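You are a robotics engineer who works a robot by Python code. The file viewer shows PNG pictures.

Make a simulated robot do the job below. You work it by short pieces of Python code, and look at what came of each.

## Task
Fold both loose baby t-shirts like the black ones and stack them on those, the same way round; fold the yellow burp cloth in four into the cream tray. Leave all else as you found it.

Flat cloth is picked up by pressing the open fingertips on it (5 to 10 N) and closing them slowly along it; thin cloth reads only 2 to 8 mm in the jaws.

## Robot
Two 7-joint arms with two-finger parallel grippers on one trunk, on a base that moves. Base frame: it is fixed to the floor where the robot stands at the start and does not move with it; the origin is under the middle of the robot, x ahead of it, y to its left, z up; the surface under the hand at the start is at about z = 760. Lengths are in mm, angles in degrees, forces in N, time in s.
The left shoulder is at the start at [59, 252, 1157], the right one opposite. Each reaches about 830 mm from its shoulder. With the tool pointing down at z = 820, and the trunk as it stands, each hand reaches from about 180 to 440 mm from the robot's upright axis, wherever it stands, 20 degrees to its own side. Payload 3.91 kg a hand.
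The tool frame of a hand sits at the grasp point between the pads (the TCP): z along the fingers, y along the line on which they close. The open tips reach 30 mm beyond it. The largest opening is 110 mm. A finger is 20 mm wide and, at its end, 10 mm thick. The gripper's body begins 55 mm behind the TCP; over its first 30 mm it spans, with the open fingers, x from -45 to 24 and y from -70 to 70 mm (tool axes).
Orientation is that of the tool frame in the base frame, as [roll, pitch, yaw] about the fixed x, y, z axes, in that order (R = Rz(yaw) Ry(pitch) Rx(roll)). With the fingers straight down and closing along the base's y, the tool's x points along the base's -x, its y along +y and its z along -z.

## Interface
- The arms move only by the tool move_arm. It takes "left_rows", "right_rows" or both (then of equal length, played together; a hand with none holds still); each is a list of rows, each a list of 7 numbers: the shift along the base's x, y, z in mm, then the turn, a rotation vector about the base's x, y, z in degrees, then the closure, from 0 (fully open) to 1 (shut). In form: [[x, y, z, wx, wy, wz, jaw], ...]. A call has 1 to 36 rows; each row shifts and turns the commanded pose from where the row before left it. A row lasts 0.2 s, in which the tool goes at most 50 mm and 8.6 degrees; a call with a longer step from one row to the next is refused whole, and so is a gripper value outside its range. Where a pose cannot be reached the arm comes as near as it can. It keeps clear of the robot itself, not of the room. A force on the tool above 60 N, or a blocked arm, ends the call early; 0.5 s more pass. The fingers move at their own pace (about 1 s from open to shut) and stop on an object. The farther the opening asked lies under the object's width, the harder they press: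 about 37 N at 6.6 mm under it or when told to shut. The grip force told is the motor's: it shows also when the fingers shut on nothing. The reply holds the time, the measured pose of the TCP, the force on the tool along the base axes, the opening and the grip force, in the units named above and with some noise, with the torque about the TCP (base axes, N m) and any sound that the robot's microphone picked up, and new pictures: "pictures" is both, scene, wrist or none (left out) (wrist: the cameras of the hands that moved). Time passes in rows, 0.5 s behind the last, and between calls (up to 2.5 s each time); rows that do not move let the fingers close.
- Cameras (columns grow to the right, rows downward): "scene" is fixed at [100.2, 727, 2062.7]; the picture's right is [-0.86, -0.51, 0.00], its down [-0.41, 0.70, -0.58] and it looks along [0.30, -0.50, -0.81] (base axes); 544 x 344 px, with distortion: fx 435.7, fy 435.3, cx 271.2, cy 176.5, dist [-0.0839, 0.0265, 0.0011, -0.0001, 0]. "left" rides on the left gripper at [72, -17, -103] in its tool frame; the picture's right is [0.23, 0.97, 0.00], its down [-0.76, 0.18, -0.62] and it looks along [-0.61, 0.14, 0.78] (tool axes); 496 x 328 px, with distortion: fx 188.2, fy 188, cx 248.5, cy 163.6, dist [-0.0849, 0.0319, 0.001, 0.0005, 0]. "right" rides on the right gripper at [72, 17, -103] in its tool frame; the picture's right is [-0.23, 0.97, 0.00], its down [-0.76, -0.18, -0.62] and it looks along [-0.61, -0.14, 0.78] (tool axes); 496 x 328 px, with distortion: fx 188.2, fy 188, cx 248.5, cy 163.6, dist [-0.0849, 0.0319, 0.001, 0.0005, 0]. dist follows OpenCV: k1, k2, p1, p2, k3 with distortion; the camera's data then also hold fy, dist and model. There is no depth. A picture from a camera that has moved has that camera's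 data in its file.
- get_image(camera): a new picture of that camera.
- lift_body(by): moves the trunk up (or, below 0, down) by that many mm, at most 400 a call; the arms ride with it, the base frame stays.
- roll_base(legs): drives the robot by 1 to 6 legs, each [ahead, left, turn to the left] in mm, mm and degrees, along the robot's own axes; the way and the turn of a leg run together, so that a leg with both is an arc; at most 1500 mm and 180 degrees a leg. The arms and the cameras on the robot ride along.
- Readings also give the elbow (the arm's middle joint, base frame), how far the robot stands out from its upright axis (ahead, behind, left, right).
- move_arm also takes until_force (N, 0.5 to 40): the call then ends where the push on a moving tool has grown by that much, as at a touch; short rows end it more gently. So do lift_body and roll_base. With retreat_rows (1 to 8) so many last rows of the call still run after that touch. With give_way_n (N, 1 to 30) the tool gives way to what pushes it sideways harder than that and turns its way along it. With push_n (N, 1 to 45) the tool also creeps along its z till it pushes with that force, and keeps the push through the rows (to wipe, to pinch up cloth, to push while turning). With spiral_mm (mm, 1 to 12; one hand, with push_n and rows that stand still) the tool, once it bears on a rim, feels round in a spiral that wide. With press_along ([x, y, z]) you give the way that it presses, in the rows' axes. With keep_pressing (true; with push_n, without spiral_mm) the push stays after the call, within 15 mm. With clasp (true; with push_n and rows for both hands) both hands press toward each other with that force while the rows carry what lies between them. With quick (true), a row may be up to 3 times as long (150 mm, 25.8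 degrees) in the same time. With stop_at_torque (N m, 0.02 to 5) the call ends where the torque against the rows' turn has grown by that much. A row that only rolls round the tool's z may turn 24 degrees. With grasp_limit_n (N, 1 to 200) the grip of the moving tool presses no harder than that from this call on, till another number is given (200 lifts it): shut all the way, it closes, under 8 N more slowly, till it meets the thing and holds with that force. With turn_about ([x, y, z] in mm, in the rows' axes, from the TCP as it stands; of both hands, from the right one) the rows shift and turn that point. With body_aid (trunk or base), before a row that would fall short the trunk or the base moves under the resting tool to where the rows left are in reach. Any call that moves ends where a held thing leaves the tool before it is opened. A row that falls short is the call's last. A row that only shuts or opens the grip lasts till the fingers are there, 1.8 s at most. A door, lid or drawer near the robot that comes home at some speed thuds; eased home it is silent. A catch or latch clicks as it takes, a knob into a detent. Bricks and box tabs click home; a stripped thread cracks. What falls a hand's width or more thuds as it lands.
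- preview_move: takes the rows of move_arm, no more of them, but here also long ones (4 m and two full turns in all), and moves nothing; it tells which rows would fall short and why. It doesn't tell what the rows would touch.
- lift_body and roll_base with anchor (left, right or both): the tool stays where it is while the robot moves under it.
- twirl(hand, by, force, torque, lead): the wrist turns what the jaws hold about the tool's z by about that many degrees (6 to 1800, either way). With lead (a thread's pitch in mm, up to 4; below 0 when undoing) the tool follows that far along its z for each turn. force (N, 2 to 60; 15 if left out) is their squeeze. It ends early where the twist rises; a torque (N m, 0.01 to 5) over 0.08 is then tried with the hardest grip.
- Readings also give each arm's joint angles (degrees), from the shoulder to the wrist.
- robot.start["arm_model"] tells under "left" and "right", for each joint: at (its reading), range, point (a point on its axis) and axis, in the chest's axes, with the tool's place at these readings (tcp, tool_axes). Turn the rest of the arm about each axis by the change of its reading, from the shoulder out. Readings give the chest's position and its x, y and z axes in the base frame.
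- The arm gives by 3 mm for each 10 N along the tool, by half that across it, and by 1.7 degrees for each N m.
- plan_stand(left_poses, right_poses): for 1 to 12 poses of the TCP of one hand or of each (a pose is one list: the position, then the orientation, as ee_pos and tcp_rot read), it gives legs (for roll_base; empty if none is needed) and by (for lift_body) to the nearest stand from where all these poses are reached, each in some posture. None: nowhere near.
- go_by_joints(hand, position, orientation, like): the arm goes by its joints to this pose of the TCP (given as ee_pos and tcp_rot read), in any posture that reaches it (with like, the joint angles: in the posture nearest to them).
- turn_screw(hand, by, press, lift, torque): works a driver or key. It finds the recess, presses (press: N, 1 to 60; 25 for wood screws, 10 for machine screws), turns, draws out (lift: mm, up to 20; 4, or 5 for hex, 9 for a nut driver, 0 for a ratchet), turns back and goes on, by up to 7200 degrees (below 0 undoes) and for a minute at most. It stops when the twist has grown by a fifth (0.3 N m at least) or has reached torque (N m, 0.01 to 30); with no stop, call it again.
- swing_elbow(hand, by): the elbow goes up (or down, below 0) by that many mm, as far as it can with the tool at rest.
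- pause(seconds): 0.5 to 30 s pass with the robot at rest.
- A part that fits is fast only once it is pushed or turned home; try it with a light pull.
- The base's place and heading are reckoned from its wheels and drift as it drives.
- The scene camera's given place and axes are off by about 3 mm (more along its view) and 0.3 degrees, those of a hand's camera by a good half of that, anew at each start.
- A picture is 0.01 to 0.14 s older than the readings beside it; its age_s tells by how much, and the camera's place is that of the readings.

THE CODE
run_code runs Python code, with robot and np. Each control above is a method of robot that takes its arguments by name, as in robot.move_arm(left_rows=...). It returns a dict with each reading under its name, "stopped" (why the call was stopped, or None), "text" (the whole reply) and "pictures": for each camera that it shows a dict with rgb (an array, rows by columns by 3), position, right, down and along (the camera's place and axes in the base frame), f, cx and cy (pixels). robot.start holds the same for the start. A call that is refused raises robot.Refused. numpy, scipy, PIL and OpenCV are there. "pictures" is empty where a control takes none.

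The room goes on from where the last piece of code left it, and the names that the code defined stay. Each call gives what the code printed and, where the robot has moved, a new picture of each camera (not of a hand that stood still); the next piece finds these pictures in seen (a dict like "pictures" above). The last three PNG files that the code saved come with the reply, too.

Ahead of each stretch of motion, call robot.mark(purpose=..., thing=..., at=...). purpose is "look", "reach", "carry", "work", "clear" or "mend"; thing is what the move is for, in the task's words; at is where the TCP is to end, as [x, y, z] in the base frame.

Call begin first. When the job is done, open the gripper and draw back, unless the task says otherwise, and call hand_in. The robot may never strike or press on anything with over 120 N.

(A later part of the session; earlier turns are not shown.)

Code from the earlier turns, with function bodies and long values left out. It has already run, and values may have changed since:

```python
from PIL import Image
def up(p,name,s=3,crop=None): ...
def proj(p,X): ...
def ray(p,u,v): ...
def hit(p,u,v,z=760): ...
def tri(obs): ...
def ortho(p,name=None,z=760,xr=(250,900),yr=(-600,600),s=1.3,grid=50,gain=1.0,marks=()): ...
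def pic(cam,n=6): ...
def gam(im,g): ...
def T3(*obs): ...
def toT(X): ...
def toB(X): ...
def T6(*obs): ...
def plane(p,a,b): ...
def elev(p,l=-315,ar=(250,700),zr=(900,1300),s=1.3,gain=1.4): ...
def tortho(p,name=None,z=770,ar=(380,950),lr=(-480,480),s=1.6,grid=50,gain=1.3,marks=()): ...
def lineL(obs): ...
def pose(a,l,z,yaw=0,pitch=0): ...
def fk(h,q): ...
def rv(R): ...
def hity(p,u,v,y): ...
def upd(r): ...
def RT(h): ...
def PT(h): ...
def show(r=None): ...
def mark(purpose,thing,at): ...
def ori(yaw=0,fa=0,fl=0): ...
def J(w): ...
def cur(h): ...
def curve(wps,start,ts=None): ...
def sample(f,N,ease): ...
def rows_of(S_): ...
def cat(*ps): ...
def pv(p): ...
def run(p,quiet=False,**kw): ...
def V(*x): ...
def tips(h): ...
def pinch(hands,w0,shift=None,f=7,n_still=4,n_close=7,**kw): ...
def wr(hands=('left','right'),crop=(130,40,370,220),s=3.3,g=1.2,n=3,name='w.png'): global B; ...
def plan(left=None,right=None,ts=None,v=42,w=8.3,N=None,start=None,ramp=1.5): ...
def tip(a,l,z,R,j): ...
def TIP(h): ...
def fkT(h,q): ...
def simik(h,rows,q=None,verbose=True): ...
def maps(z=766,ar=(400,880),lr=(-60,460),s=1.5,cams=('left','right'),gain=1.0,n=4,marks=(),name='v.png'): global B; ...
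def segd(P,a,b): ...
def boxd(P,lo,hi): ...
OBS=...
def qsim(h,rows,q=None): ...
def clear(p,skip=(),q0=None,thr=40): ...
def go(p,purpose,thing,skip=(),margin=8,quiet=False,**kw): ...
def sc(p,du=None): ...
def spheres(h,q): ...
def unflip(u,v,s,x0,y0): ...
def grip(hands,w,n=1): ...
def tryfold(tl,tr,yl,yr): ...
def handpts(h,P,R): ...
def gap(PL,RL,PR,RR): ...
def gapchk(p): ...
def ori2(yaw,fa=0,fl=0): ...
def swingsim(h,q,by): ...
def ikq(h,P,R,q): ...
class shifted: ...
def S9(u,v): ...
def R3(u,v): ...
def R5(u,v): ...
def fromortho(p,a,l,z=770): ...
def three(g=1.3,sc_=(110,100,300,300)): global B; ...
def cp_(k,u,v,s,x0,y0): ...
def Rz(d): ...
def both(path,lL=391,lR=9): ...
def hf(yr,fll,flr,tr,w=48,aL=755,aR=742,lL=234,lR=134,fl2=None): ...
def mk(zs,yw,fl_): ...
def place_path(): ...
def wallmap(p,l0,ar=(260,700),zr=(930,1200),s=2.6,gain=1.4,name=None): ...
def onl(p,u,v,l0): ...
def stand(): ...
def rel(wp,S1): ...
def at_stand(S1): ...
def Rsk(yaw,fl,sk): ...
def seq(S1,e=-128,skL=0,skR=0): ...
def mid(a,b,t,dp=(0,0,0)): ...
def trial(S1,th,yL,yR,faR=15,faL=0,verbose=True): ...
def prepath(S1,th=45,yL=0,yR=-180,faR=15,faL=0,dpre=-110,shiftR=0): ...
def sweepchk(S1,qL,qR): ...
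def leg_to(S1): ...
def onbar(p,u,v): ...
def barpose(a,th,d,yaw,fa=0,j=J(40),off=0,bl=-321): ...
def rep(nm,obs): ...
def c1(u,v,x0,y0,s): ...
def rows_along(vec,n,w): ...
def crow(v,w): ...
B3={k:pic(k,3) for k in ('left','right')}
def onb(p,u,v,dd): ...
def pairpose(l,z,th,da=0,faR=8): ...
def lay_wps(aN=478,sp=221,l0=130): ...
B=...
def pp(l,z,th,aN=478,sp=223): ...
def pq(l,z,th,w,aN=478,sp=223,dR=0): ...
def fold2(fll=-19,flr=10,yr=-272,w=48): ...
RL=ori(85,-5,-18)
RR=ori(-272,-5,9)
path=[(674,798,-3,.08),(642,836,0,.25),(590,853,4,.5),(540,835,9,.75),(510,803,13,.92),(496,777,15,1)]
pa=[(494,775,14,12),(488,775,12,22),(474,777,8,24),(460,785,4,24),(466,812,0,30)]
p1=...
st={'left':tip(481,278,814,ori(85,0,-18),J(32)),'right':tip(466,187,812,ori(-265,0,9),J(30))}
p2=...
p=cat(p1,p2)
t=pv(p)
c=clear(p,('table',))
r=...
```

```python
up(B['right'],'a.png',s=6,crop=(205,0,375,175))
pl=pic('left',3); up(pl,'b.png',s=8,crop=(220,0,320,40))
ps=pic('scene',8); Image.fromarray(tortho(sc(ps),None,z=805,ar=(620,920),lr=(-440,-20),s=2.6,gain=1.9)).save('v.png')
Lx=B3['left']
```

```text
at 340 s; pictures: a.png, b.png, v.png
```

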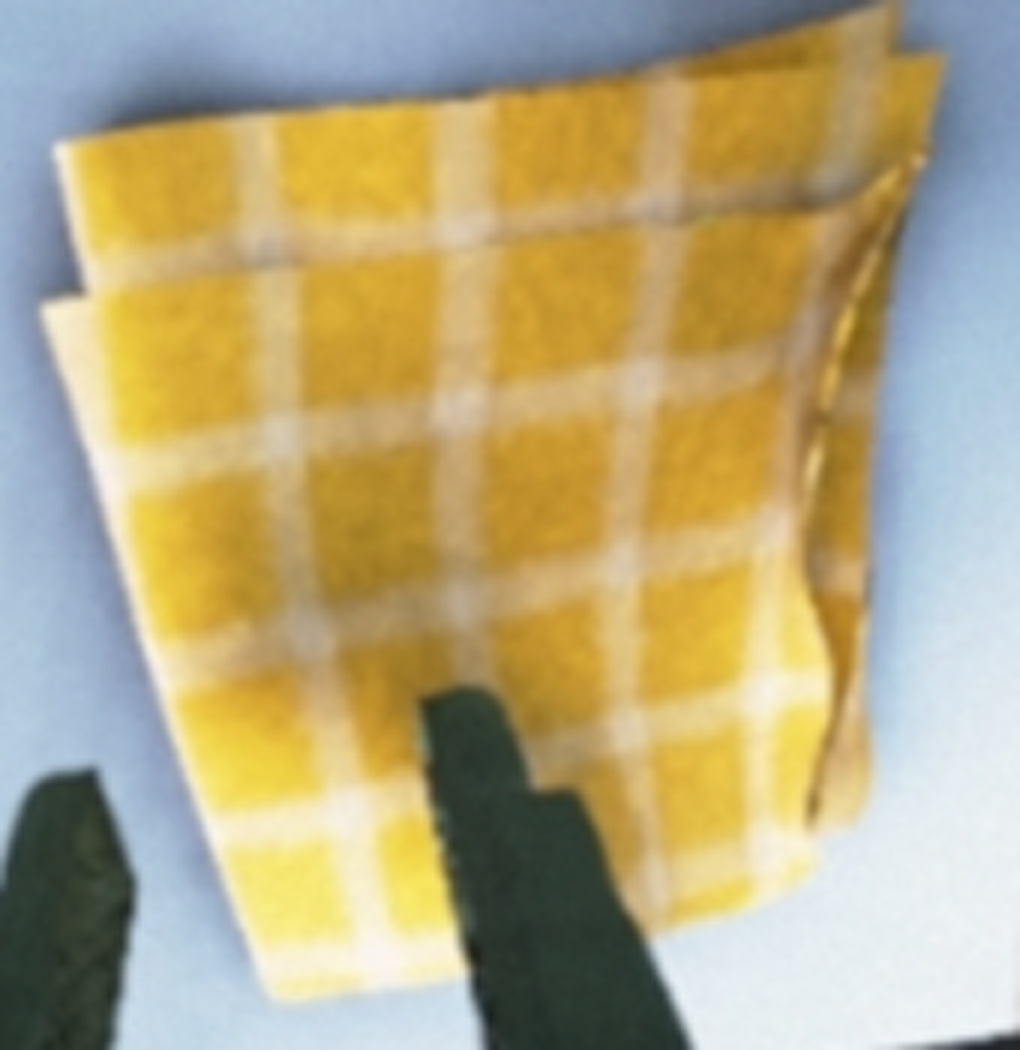

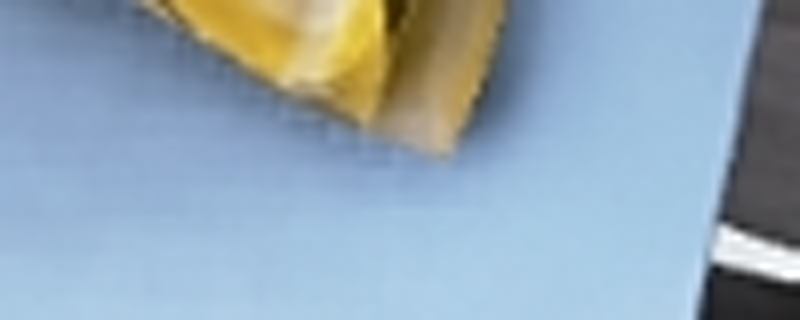

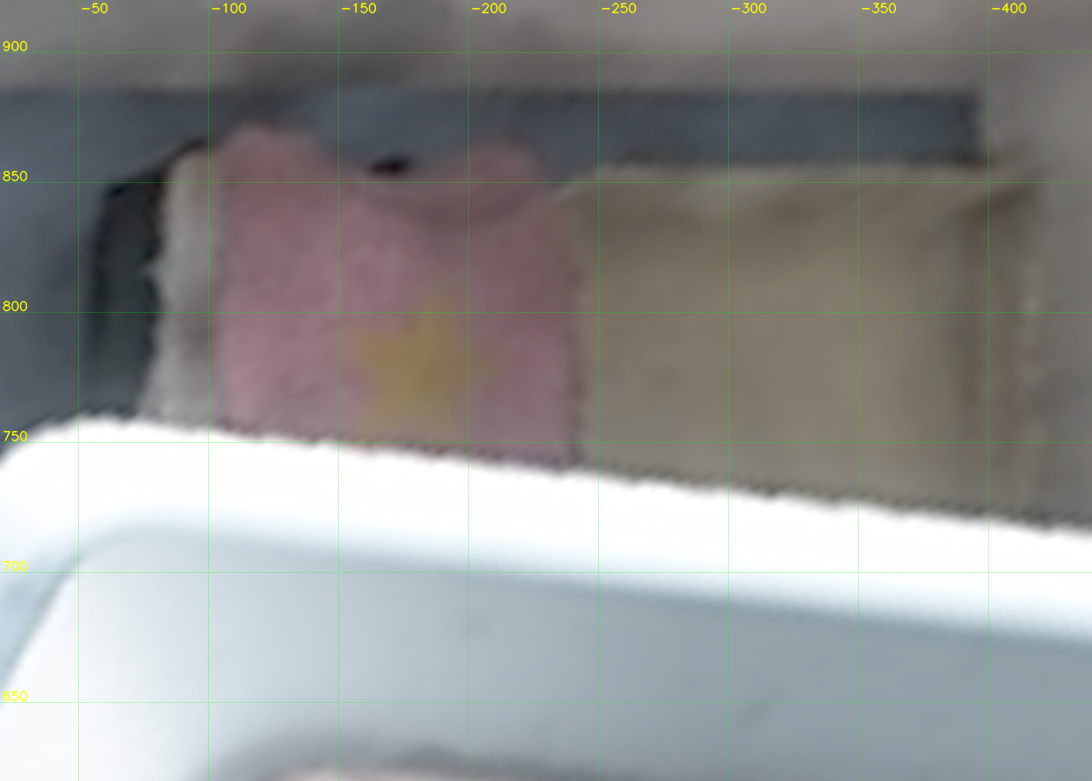

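```python
Rs=ori(-270,6,0)
p=plan(right=[tip(545,220,795,ori(-272,0,0),J(36)),tip(522,222,773,Rs,J(36)),tip(502,222,770,Rs,J(36)),tip(484,222,768.5,Rs,J(36)),tip(486,222,790,ori(-270,4,0),J(38)),tip(530,219,805,ori(-272,-3,0),J(40)),tip(576,215,800,ori(-276,-9,0),J(42))],v=22)
r=go(p,'work','yellow burp cloth, smooth the edge',skip=('table',))
if r: maps(z=767,ar=(400,660),lr=(100,340),s=3,cams=('right',)); up(pic('scene',4),'b.png',s=9,crop=(185,215,285,305))
```

```text
13 rows: every row is in reach
  right {} elbow [461. -52. 976.] q [  80.    9.  -69.   88. -117.  105.  163.]
left P [500.1 426.7 929.5] z [-0.   -0.26 -0.96] y [-1.    0.08 -0.02] F [0.2 0.7 0. ] w 48.8 g 0.2 elb [ 399.  768. 1120.] q [101.  64. -84. 137. -95.  75. -19.]
right P [581.1 214.7 830.9] z [-0.15 -0.   -0.99] y [-0.98  0.11  0.15] F [-0.3 -0.1  0.2] w 40.3 g 0.0 elb [449. -41. 958.] q [  76.    7.  -63.   88. -123.  109.  161.]
t 343.1 base [106.1, 259.2, 4.1] chest [ 181.  241. 1167.]
  > right joints allow a turn about the tool's z of: [10.0, -340.0]
  > stops so far: 1
at 343 s; pictures: scene, right, v.png, b.png
```

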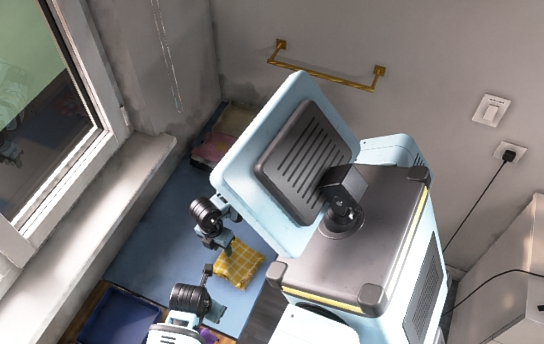

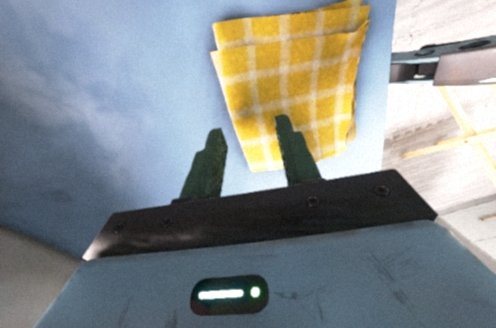

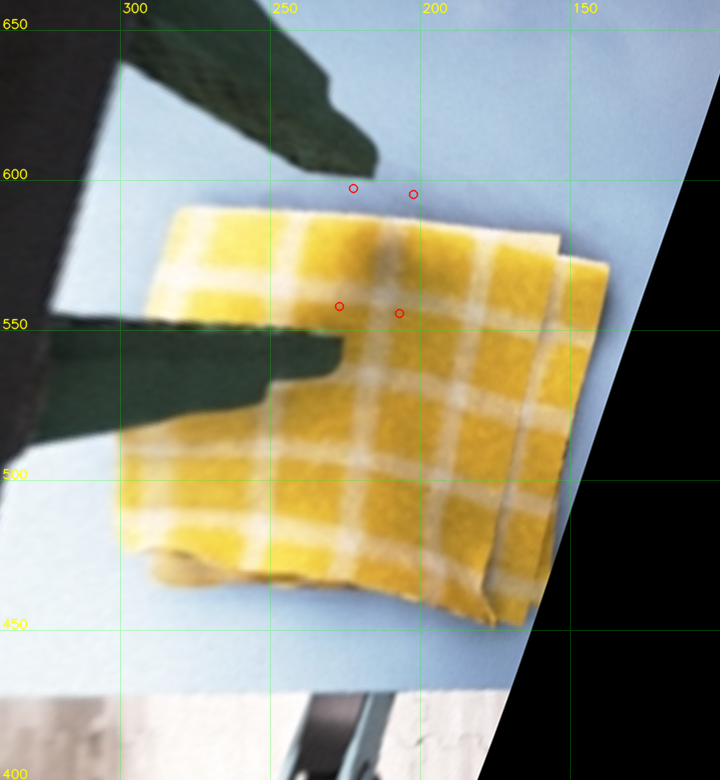

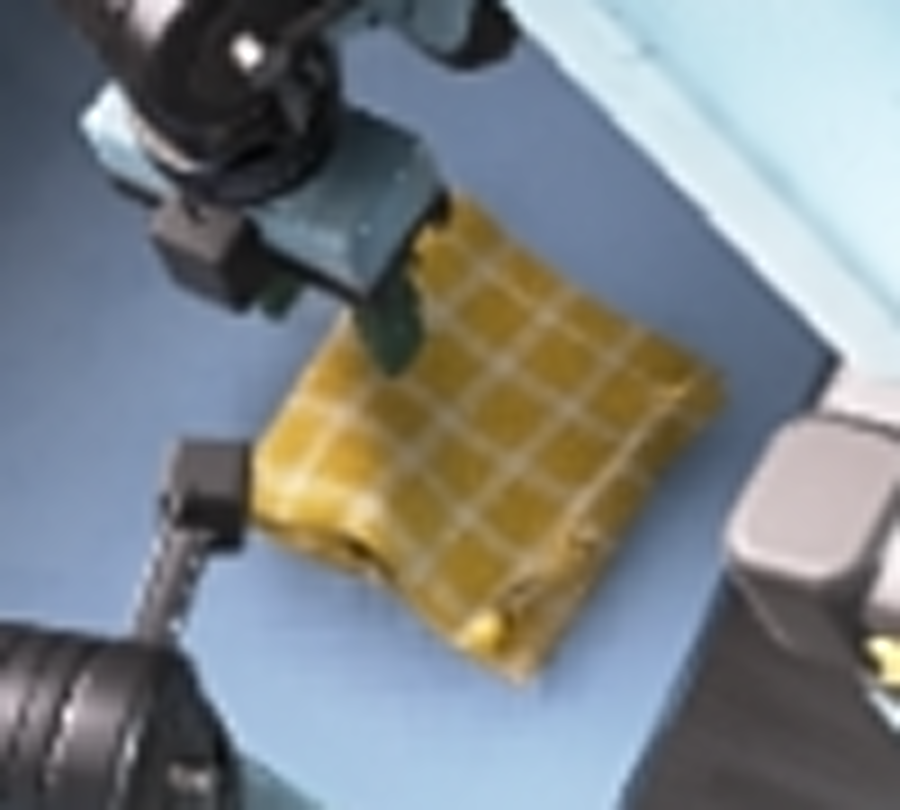

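```python
OBS['tray']=lambda P:np.minimum.reduce([segd(P,(680,-235,800),(680,-412,800)),segd(P,(680,-235,800),(857,-235,800)),segd(P,(680,-412,800),(857,-412,800))])-6
def tray_path(lc=-320,fl=-10):
    A=[tip(566,210,800,ori(-276,-8,0),1),tip(572,200,860,ori(-274,2,0),1),tip(620,150,930,ori(-271,20,0),1),tip(705,30,985,ori(-270,42,-2),1),tip(775,-130,990,ori(-270,58,-5),1),tip(800,-260,975,ori(-270,66,fl*.8),1),tip(805,lc,925,ori(-270,62,fl),1)]
    Bp=[tip(815,lc,878,ori(-270,55,fl),1),tip(795,lc,838,ori(-270,45,fl),1),tip(760,lc,800,ori(-270,35,fl),1),tip(728,lc,777,ori(-270,26,fl),1)]
    return A,Bp
A,Bp=tray_path()
p=plan(right=A+Bp,v=40); pv(p); clear(p,('table',),thr=70)
Q=qsim('right',p['right_rows'])
for i in range(8,len(Q),2): P_,R_,pts=fkT('right',Q[i]); print(i+1,'tcp',P_.round(),'elbow',pts[3].round(),'wrist',pts[5].round(),Q[i].round())
```

```text
25 rows: every row is in reach
  right {'rail': (-24, 'elbow', 19), 'rwall': (20, 'cam', 20), 'stack': (51, 'body', 25), 'tray': (22, 'body', 24)} elbow [ 334. -290. 1052.] q [  79.   59.  -67.   71. -120.   52.  104.]
9 tcp [ 664.   68. 1001.] elbow [ 439. -189. 1036.] wrist [ 552.   73. 1155.] [  87.   33.  -58.  119. -139.  101.  152.]
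11 tcp [ 701.   -2. 1007.] elbow [ 401. -236. 1042.] wrist [ 565.    6. 1140.] [  84.   44.  -56.  118. -145.   87.  145.]
13 tcp [ 733.  -75. 1006.] elbow [ 364. -270. 1049.] wrist [ 582.  -64. 1121.] [  81.   52.  -54.  113. -148.   72.  140.]
15 tcp [ 755. -152. 1004.] elbow [ 330. -294. 1057.] wrist [ 592. -137. 1101.] [  77.   59.  -52.  107. -150.   57.  136.]
17 tcp [ 769. -230.  994.] elbow [ 306. -307. 1064.] wrist [ 599. -210. 1076.] [  74.   64.  -51.   97. -149.   42.  132.]
19 tcp [ 776. -301.  961.] elbow [ 301. -310. 1066.] wrist [ 607. -277. 1043.] [  74.   65.  -53.   85. -144.   30.  125.]
21 tcp [ 790. -315.  889.] elbow [ 334. -290. 1053.] wrist [ 638. -287.  999.] [  78.   58.  -61.   72. -133.   31.  113.]
23 tcp [ 749. -315.  830.] elbow [ 336. -289. 1052.] wrist [ 635. -284.  979.] [  79.   58.  -65.   70. -125.   43.  107.]
25 tcp [ 715. -315.  803.] elbow [ 334. -290. 1052.] wrist [ 632. -283.  971.] [  79.   59.  -67.   71. -120.   52.  104.]
at 343 s; pictures: scene
```

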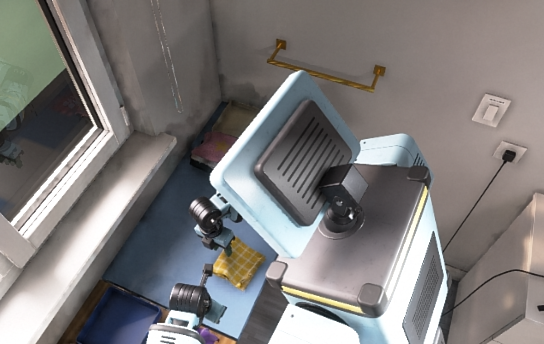

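```python
def tray_path2(lc=-320,fl=-12):
    A=[tip(690,20,985,ori(-270,36,-2),1),tip(770,-130,990,ori(-270,52,-6),1),tip(797,-262,972,ori(-270,62,fl*.9),1),tip(803,lc,922,ori(-270,58,fl),1)]
    Bp=[tip(815,lc,878,ori(-270,53,fl),1),tip(795,lc,838,ori(-270,45,fl),1),tip(760,lc,800,ori(-270,35,fl),1),tip(728,lc,777,ori(-270,26,fl),1)]
    return A,Bp
lift=[tip(566,210,800,ori(-276,-8,0),1),tip(570,202,855,ori(-274,2,0),1),tip(600,175,915,ori(-271,14,0),1)]
pl_=plan(right=lift,v=34)
A,Bp=tray_path2()
for S3 in [(110,315,-3.5),(100,335,-3.5),(90,320,-3.5),(125,350,-12),(110,330,-20)]:
    print('====',S3)
    p2=plan(right=[rel(w,S3) for w in A+Bp],start={'right':lift[-1]},v=40); pv(cat(pl_,p2))
    for q0 in (qsim('right',pl_['right_rows'])[-1],):
        Q=qsim('right',p2['right_rows'],q0)
        with at_stand(S3):
            worst={}
            for i,q in enumerate(Q):
                S_=spheres('right',q);P=np.array([s[0] for s in S_]);rr=np.array([s[1] for s in S_])
                for n in('rail','rwall','stack'):
                    d=OBS[n](P)-rr; j=d.argmin()
                    if n not in worst or d[j]<worst[n][0]: worst[n]=(round(d[j]),S_[j][2],i+1)
            print(worst,'elbow',[fkT('right',Q[i])[2][3].round().tolist() for i in(-8,-1)],Q[-1].round(),min(q[3] for q in Q).round())
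```

```text
==== (110, 315, -3.5)
29 rows: every row is in reach
{'rail': (39, 'wrist', 16), 'rwall': (24, 'cam', 17), 'stack': (47, 'body', 22)} elbow [[297.0, -223.0, 1055.0], [345.0, -186.0, 1038.0]] [  80.   49.  -56.   45. -118.   51.   81.] 44.0
==== (100, 335, -3.5)
30 rows: every row is in reach
{'rail': (39, 'wrist', 17), 'rwall': (24, 'cam', 18), 'stack': (48, 'body', 23)} elbow [[300.0, -196.0, 1055.0], [362.0, -145.0, 1044.0]] [  84.   44.  -55.   31. -115.   50.   71.] 28.0
==== (90, 320, -3.5)
29 rows: every row is in reach
{'rail': (39, 'wrist', 16), 'rwall': (24, 'cam', 17), 'stack': (48, 'body', 22)} elbow [[297.0, -207.0, 1053.0], [358.0, -154.0, 1043.0]] [  85.   42.  -56.   31. -116.   50.   73.] 29.0
==== (125, 350, -12)
28 rows: right hand would fall short: row 24, 25 (row 24: the arm is stretched; short by 9.0 mm and 1.0 degrees; the last pose is in reach with the trunk moved by -50.0 mm; with body_aid the robot looks for a place from which the rows are in reach)
{'rail': (39, 'wrist', 15), 'rwall': (24, 'cam', 16), 'stack': (43, 'body', 18)} elbow [[301.0, -174.0, 1048.0], [384.0, -101.0, 1057.0]] [  92.   28.  -57.   13. -113.   46.   59.] 4.0
==== (110, 330, -20)
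28 rows: right hand would fall short: row 23, 24 (row 23: the arm is stretched; short by 34.0 mm and 3.0 degrees; the last pose is in reach with the trunk moved by -100.0 mm; with body_aid the robot looks for a place from which the rows are in reach)
{'rail': (40, 'wrist', 15), 'rwall': (39, 'cam', 15), 'stack': (4, 'body', 19)} elbow [[310.0, -150.0, 1064.0], [323.0, -134.0, 1061.0]] [ 97.  25. -90.  27. -96.  39.  75.] -13.0
at 343 s; pictures: scene
```

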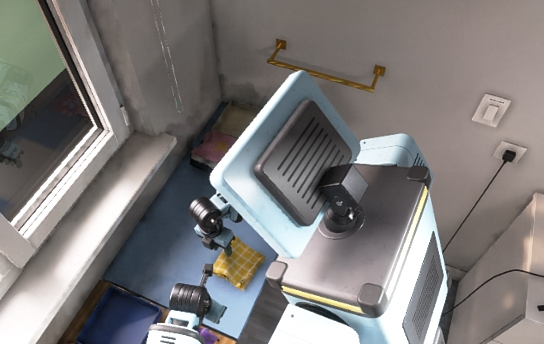

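```python
p=plan(right=[tip(575,212,772,ori(-276,-9,0),J(42))],v=20)
r=go(p,'reach','yellow burp cloth, fold edge',skip=('table',),quiet=True)
if r:
    mark('work','yellow burp cloth, pinch fold edge',V(568,213,790))
    r=pinch(['right'],42,shift={'right':V(-12,1.3,0)},f=7.5,n_still=4)
    wr(('right',))
```

```text
2 rows: every row is in reach
  right {} elbow [442. -44. 949.] q [  74.    8.  -65.   86. -125.  106.  159.]
left P [500.1 426.7 929.1] z [-0.   -0.26 -0.96] y [-1.    0.08 -0.02] F [0.3 0.8 0.1] w 48.8 g 0.0 elb [ 399.  768. 1120.] q [101.  64. -85. 137. -95.  75. -19.]
right P [566.5 213.7 788.9] z [-0.15 -0.   -0.99] y [-0.98  0.1   0.15] F [ 1.8 -1.   7.4] w 8.5 g 35.1 elb [435. -47. 940.] q [  72.    8.  -66.   88. -126.  105.  160.]
t 346.4 base [106.1, 259.3, 4.1] chest [ 181.  241. 1167.]
  > right joints allow a turn about the tool's z of: [20.0, -340.0]
  > stops so far: 1
at 346 s; pictures: scene, right, w.png
```

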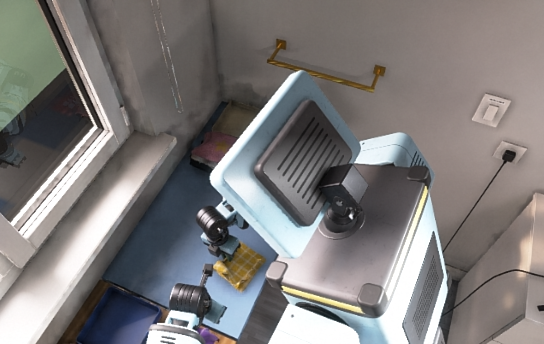

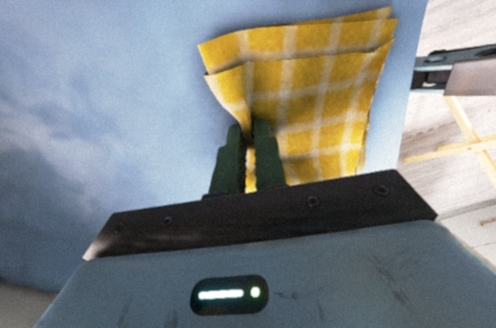

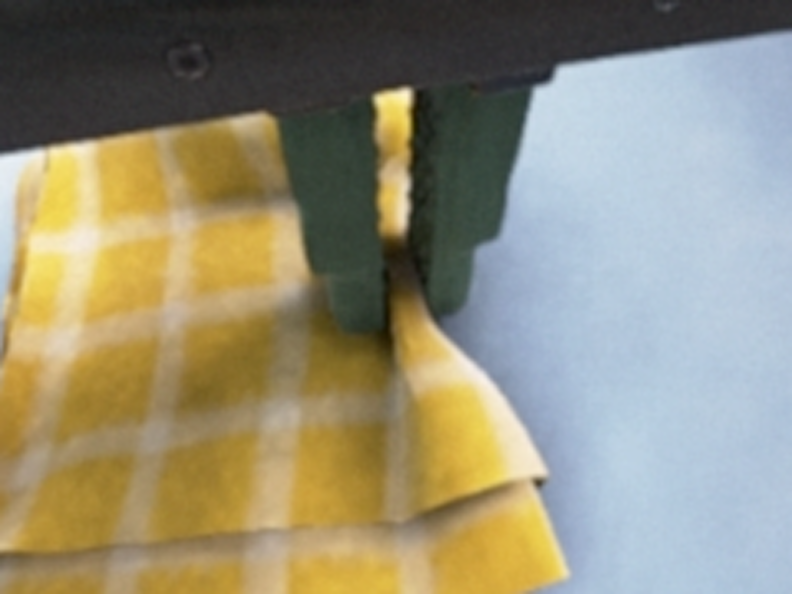

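```python
p=plan(right=[tip(562,211,798,ori(-276,-7,0),1),tip(566,202,850,ori(-274,3,0),1),tip(605,170,915,ori(-271,16,0),1)],v=28)
r=go(p,'carry','yellow burp cloth',skip=('table',))
if r:
    up(pic('right',1),'a.png',s=4,crop=(130,0,400,220)); up(pic('scene',1),'b.png',s=8,crop=(170,190,290,300))
```

```text
8 rows: every row is in reach
  right {} elbow [ 464. -100. 1000.] q [  83.   17.  -62.  113. -130.  112.  163.]
left P [500.3 426.9 929.1] z [-0.   -0.26 -0.96] y [-1.    0.08 -0.02] F [0.2 0.7 0.1] w 48.8 g 0.1 elb [ 399.  768. 1120.] q [101.  64. -84. 137. -95.  75. -19.]
right P [595.9 169.6 941.9] z [ 0.28 -0.   -0.96] y [-0.96  0.02 -0.28] F [-0.  -0.1 -0.2] w 8.1 g 34.0 elb [ 463. -100.  998.] q [  83.   17.  -61.  113. -131.  112.  163.]
t 348.4 base [106.1, 259.3, 4.1] chest [ 181.  242. 1167.]
  > right joints allow a turn about the tool's z of: [10.0, -350.0]
  > stops so far: 1
at 349 s; pictures: scene, right, a.png, b.png
```

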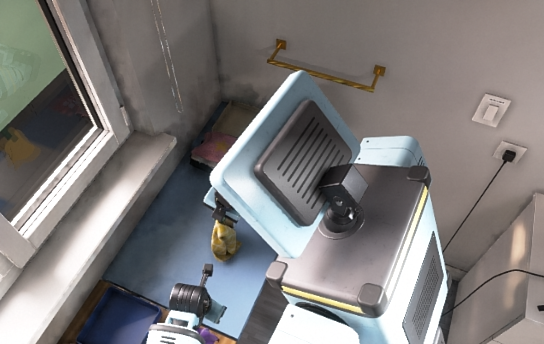

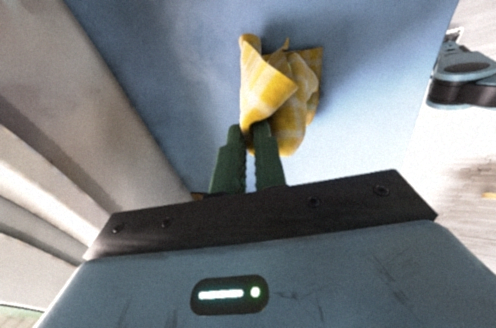

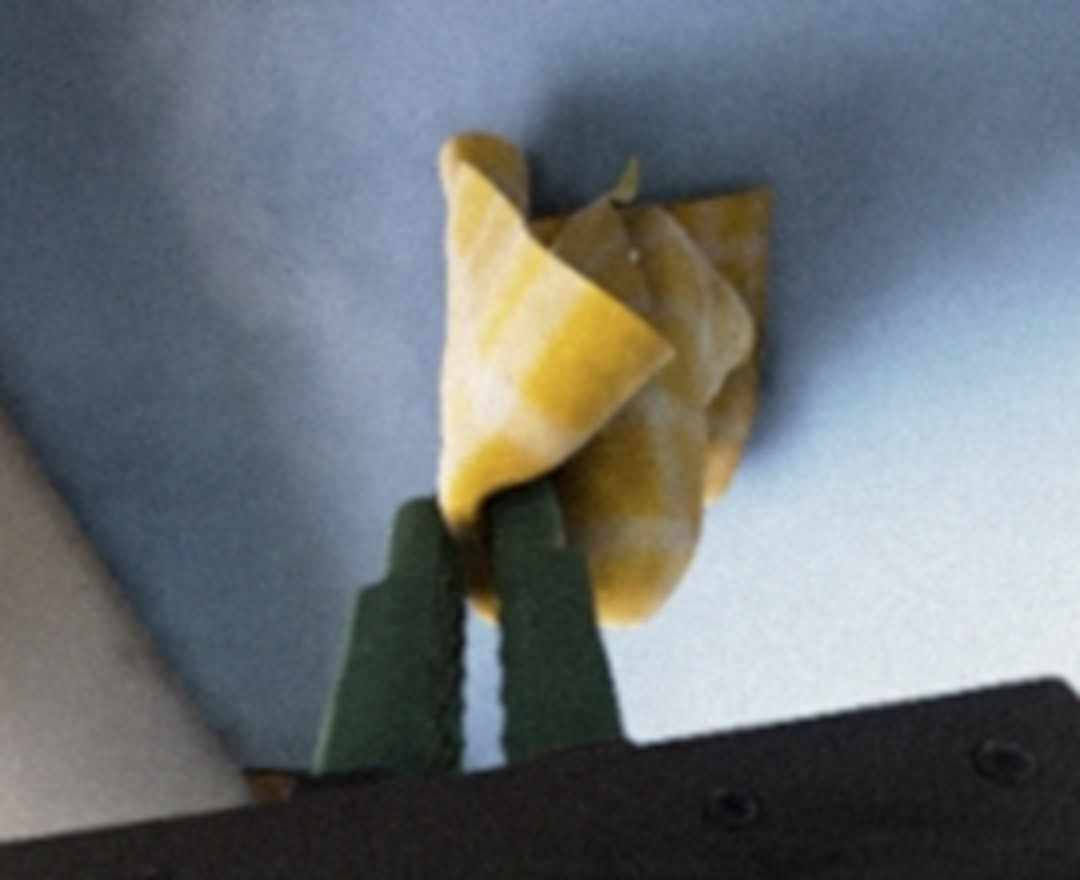

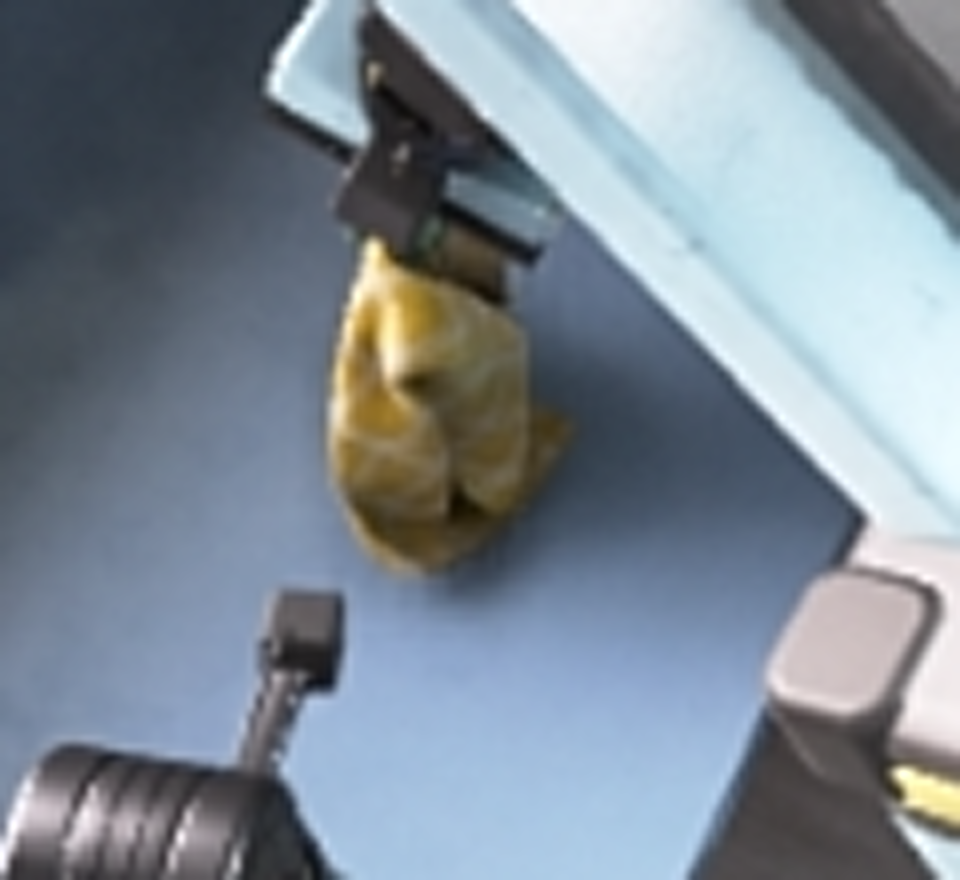

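```python
B={k:pic(k,8) for k in('right','scene')}
up(B['right'],'a.png',s=8,crop=(215,20,345,170)); up(B['scene'],'b.png',s=16,crop=(195,205,260,275))
print(toT(B['right']['position']).round(), TIP('right').round())
S=sc(B['scene'])
print('corner',toT(hit(B['right'],322.5,47.5,762)).round(),toT(hit(S,241.3,243.5,762)).round())
print('low',toT(hit(S,222,262,762)).round(),toT(hit(S,212,248,762)).round())
```

```text
[ 549.   97. 1036.] [604. 170. 913.]
corner [543. 145. 762.] [547. 140. 762.]
low [576. 225. 762.] [629. 193. 762.]
at 349 s; pictures: a.png, b.png
```

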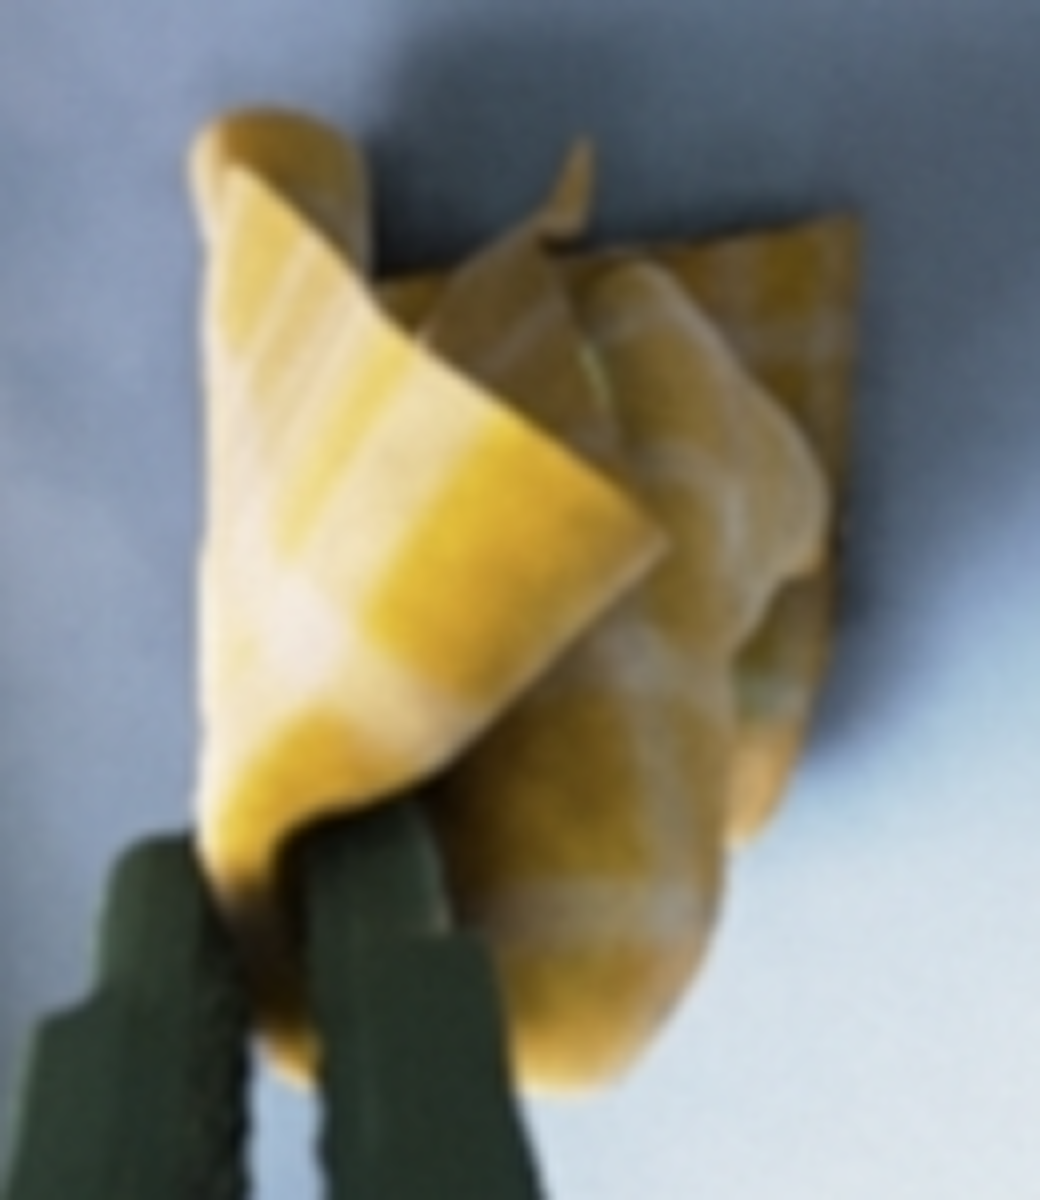

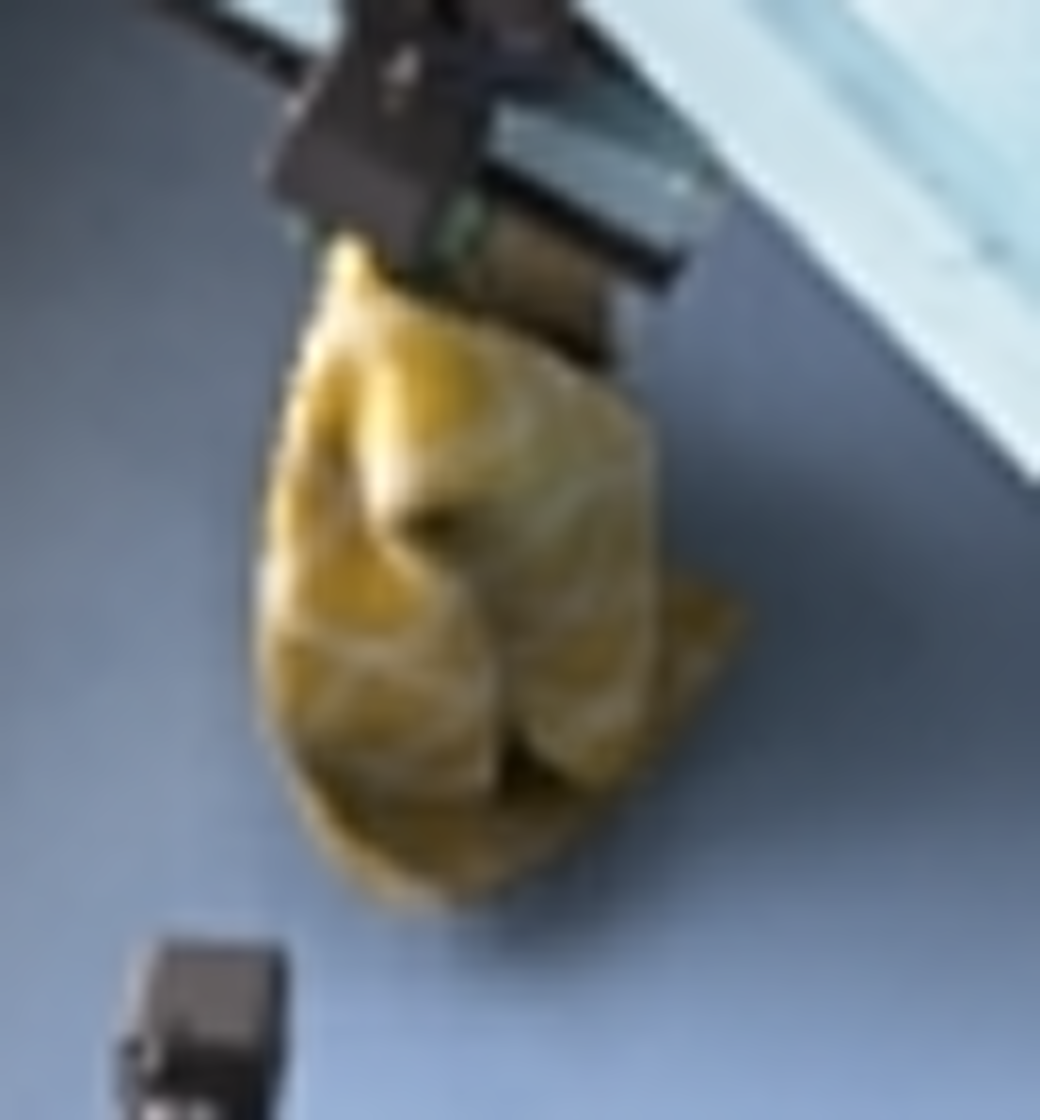

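```python
p=plan(right=[tip(630,215,885,ori(-268,10,-3),1),tip(665,262,838,ori(-266,2,-8),1),tip(700,300,790,ori(-264,-4,-10),1)],v=28)
gapchk(p)
r=go(p,'mend','yellow burp cloth, spread again',skip=('table',))
if r:
    B={k:pic(k,4) for k in('right','scene')}
    up(B['right'],'a.png',s=4,crop=(200,0,496,220)); up(B['scene'],'b.png',s=10,crop=(165,205,275,300))
```

```text
hand gap 90 row 5
9 rows: right hand would fall short: row 8, 9 (row 8: the arm would meet the robot's body; short by 17.0 mm and 2.0 degrees; no clear posture reaches the last pose from here; it does with the base 100.0 mm ahead and 0.0 to the left; it does with the tool turned by [7.0, -29.0, 5.0] degrees about the base axes; with body_aid the robot looks for a place from which the rows are in reach)
  right {} elbow [ 447.  183. 1091.] q [  97.  -34.  -69.    3. -128.   85.  120.]
NOT RUN
at 349 s; pictures: scene
```

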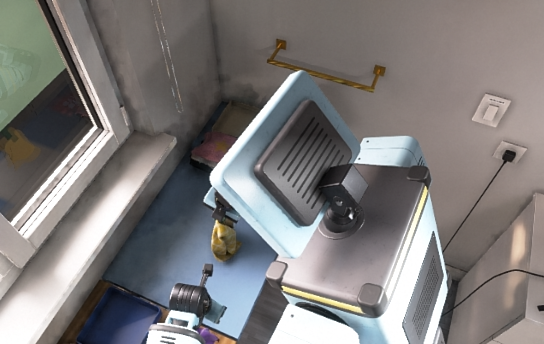

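```python
p=plan(right=[tip(622,215,885,ori(-266,14,0),1),tip(645,262,838,ori(-262,12,0),1),tip(668,305,790,ori(-258,10,0),1)],v=28)
g=gapchk(p)
r=go(p,'mend','yellow burp cloth, spread again',skip=('table',)) if g>15 else None
if r:
    B={k:pic(k,4) for k in('right','scene')}
    up(B['right'],'a.png',s=4,crop=(200,0,496,220)); up(B['scene'],'b.png',s=10,crop=(165,205,275,300))
```

```text
hand gap 67 row 7
9 rows: every row is in reach
  right {} elbow [472.  39. 998.] q [  84.   -7.  -73.   67. -135.   91.  141.]
left P [500.4 427.1 929.1] z [-0.   -0.26 -0.96] y [-1.    0.08 -0.02] F [0.1 0.7 0.2] w 48.8 g 0.1 elb [ 399.  768. 1120.] q [101.  64. -84. 137. -95.  75. -19.]
right P [662.4 305.6 818.6] z [ 0.17  0.   -0.99] y [-0.96 -0.21 -0.17] F [-0.  -0.1  0.1] w 8.1 g 34.0 elb [471.  40. 997.] q [  83.   -7.  -72.   67. -136.   90.  141.]
t 351.4 base [106.1, 259.2, 4.1] chest [ 181.  242. 1167.]
  > right joints allow a turn about the tool's z of: [40.0, -320.0]
  > stops so far: 1
at 351 s; pictures: scene, right, a.png, b.png
```

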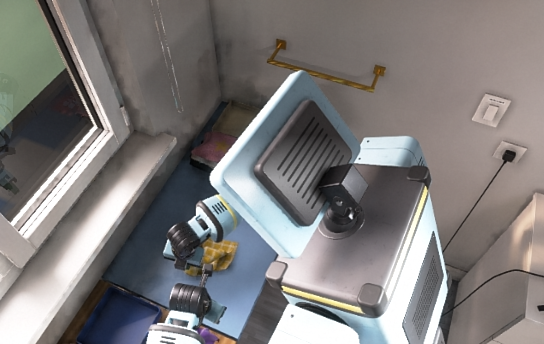

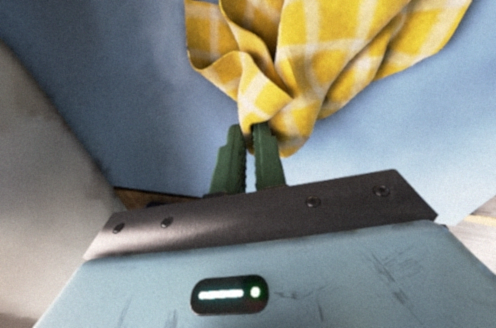

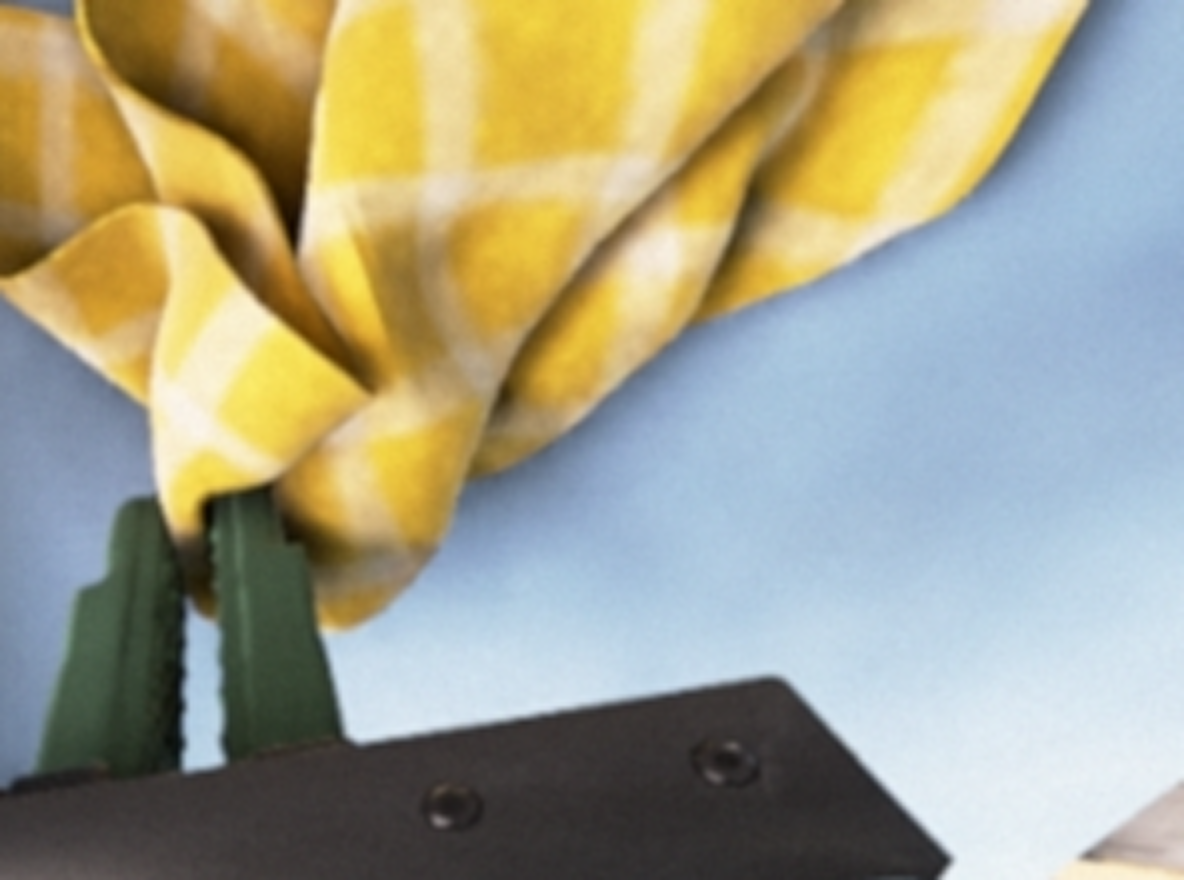

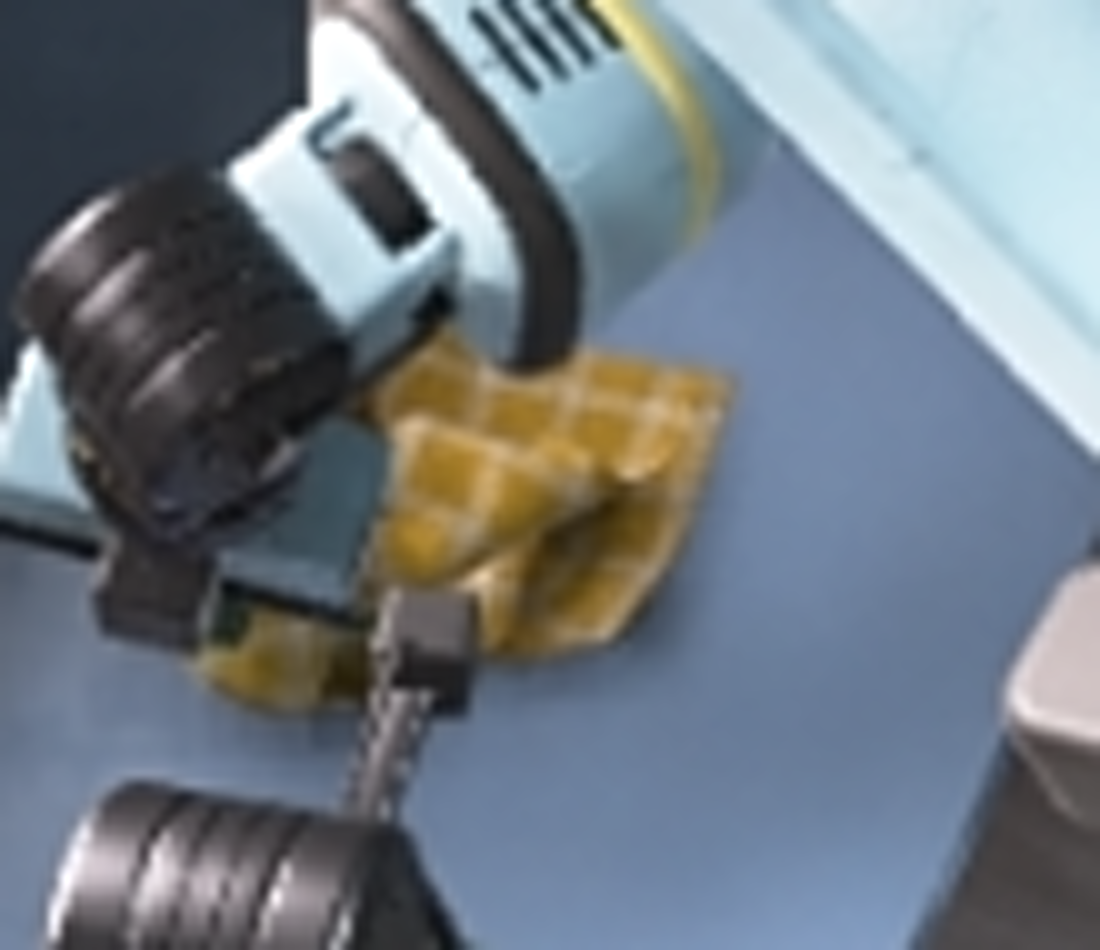

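```python
p=plan(right=[tip(668,305,788,ori(-258,10,0),J(16)),tip(668,305,792,ori(-258,10,0),J(30)),tip(660,295,835,ori(-258,10,0),J(36)),tip(620,235,885,ori(-256,8,0),J(44)),tip(585,185,900,ori(-250,6,0),J(50))],v=40)
g=gapchk(p)
r=go(p,'clear','yellow burp cloth',skip=('table',))
if r:
    maps(z=768,ar=(480,780),lr=(90,390),s=3,cams=('right',),n=6); up(pic('scene',6),'b.png',s=10,crop=(165,205,275,300)); up(B['right'],'a.png',s=5,crop=(110,0,350,190))
```

```text
hand gap 64 row 3
8 rows: every row is in reach
  right {} elbow [ 470.  -87. 1004.] q [  84.   15.  -63.  107. -121.  113.  144.]
left P [500.5 427.2 928.8] z [-0.   -0.26 -0.96] y [-1.    0.08 -0.02] F [-0.2  1.1  0. ] w 48.8 g 0.1 elb [ 399.  768. 1119.] q [101.  64. -84. 137. -95.  75. -19.]
right P [581.5 184.2 929.8] z [ 0.1   0.   -0.99] y [-0.93 -0.34 -0.1 ] F [ 0.1  0.3 -0.1] w 48.5 g 0.2 elb [ 486. -108. 1054.] q [  95.   19.  -75.  108. -112.  102.  150.]
t 353.5 base [106.1, 259.3, 4.1] chest [ 181.  242. 1166.]
  > right joints allow a turn about the tool's z of: [30.0, -320.0]
  > stops so far: 1
at 353 s; pictures: scene, right, v.png, b.png, a.png
```

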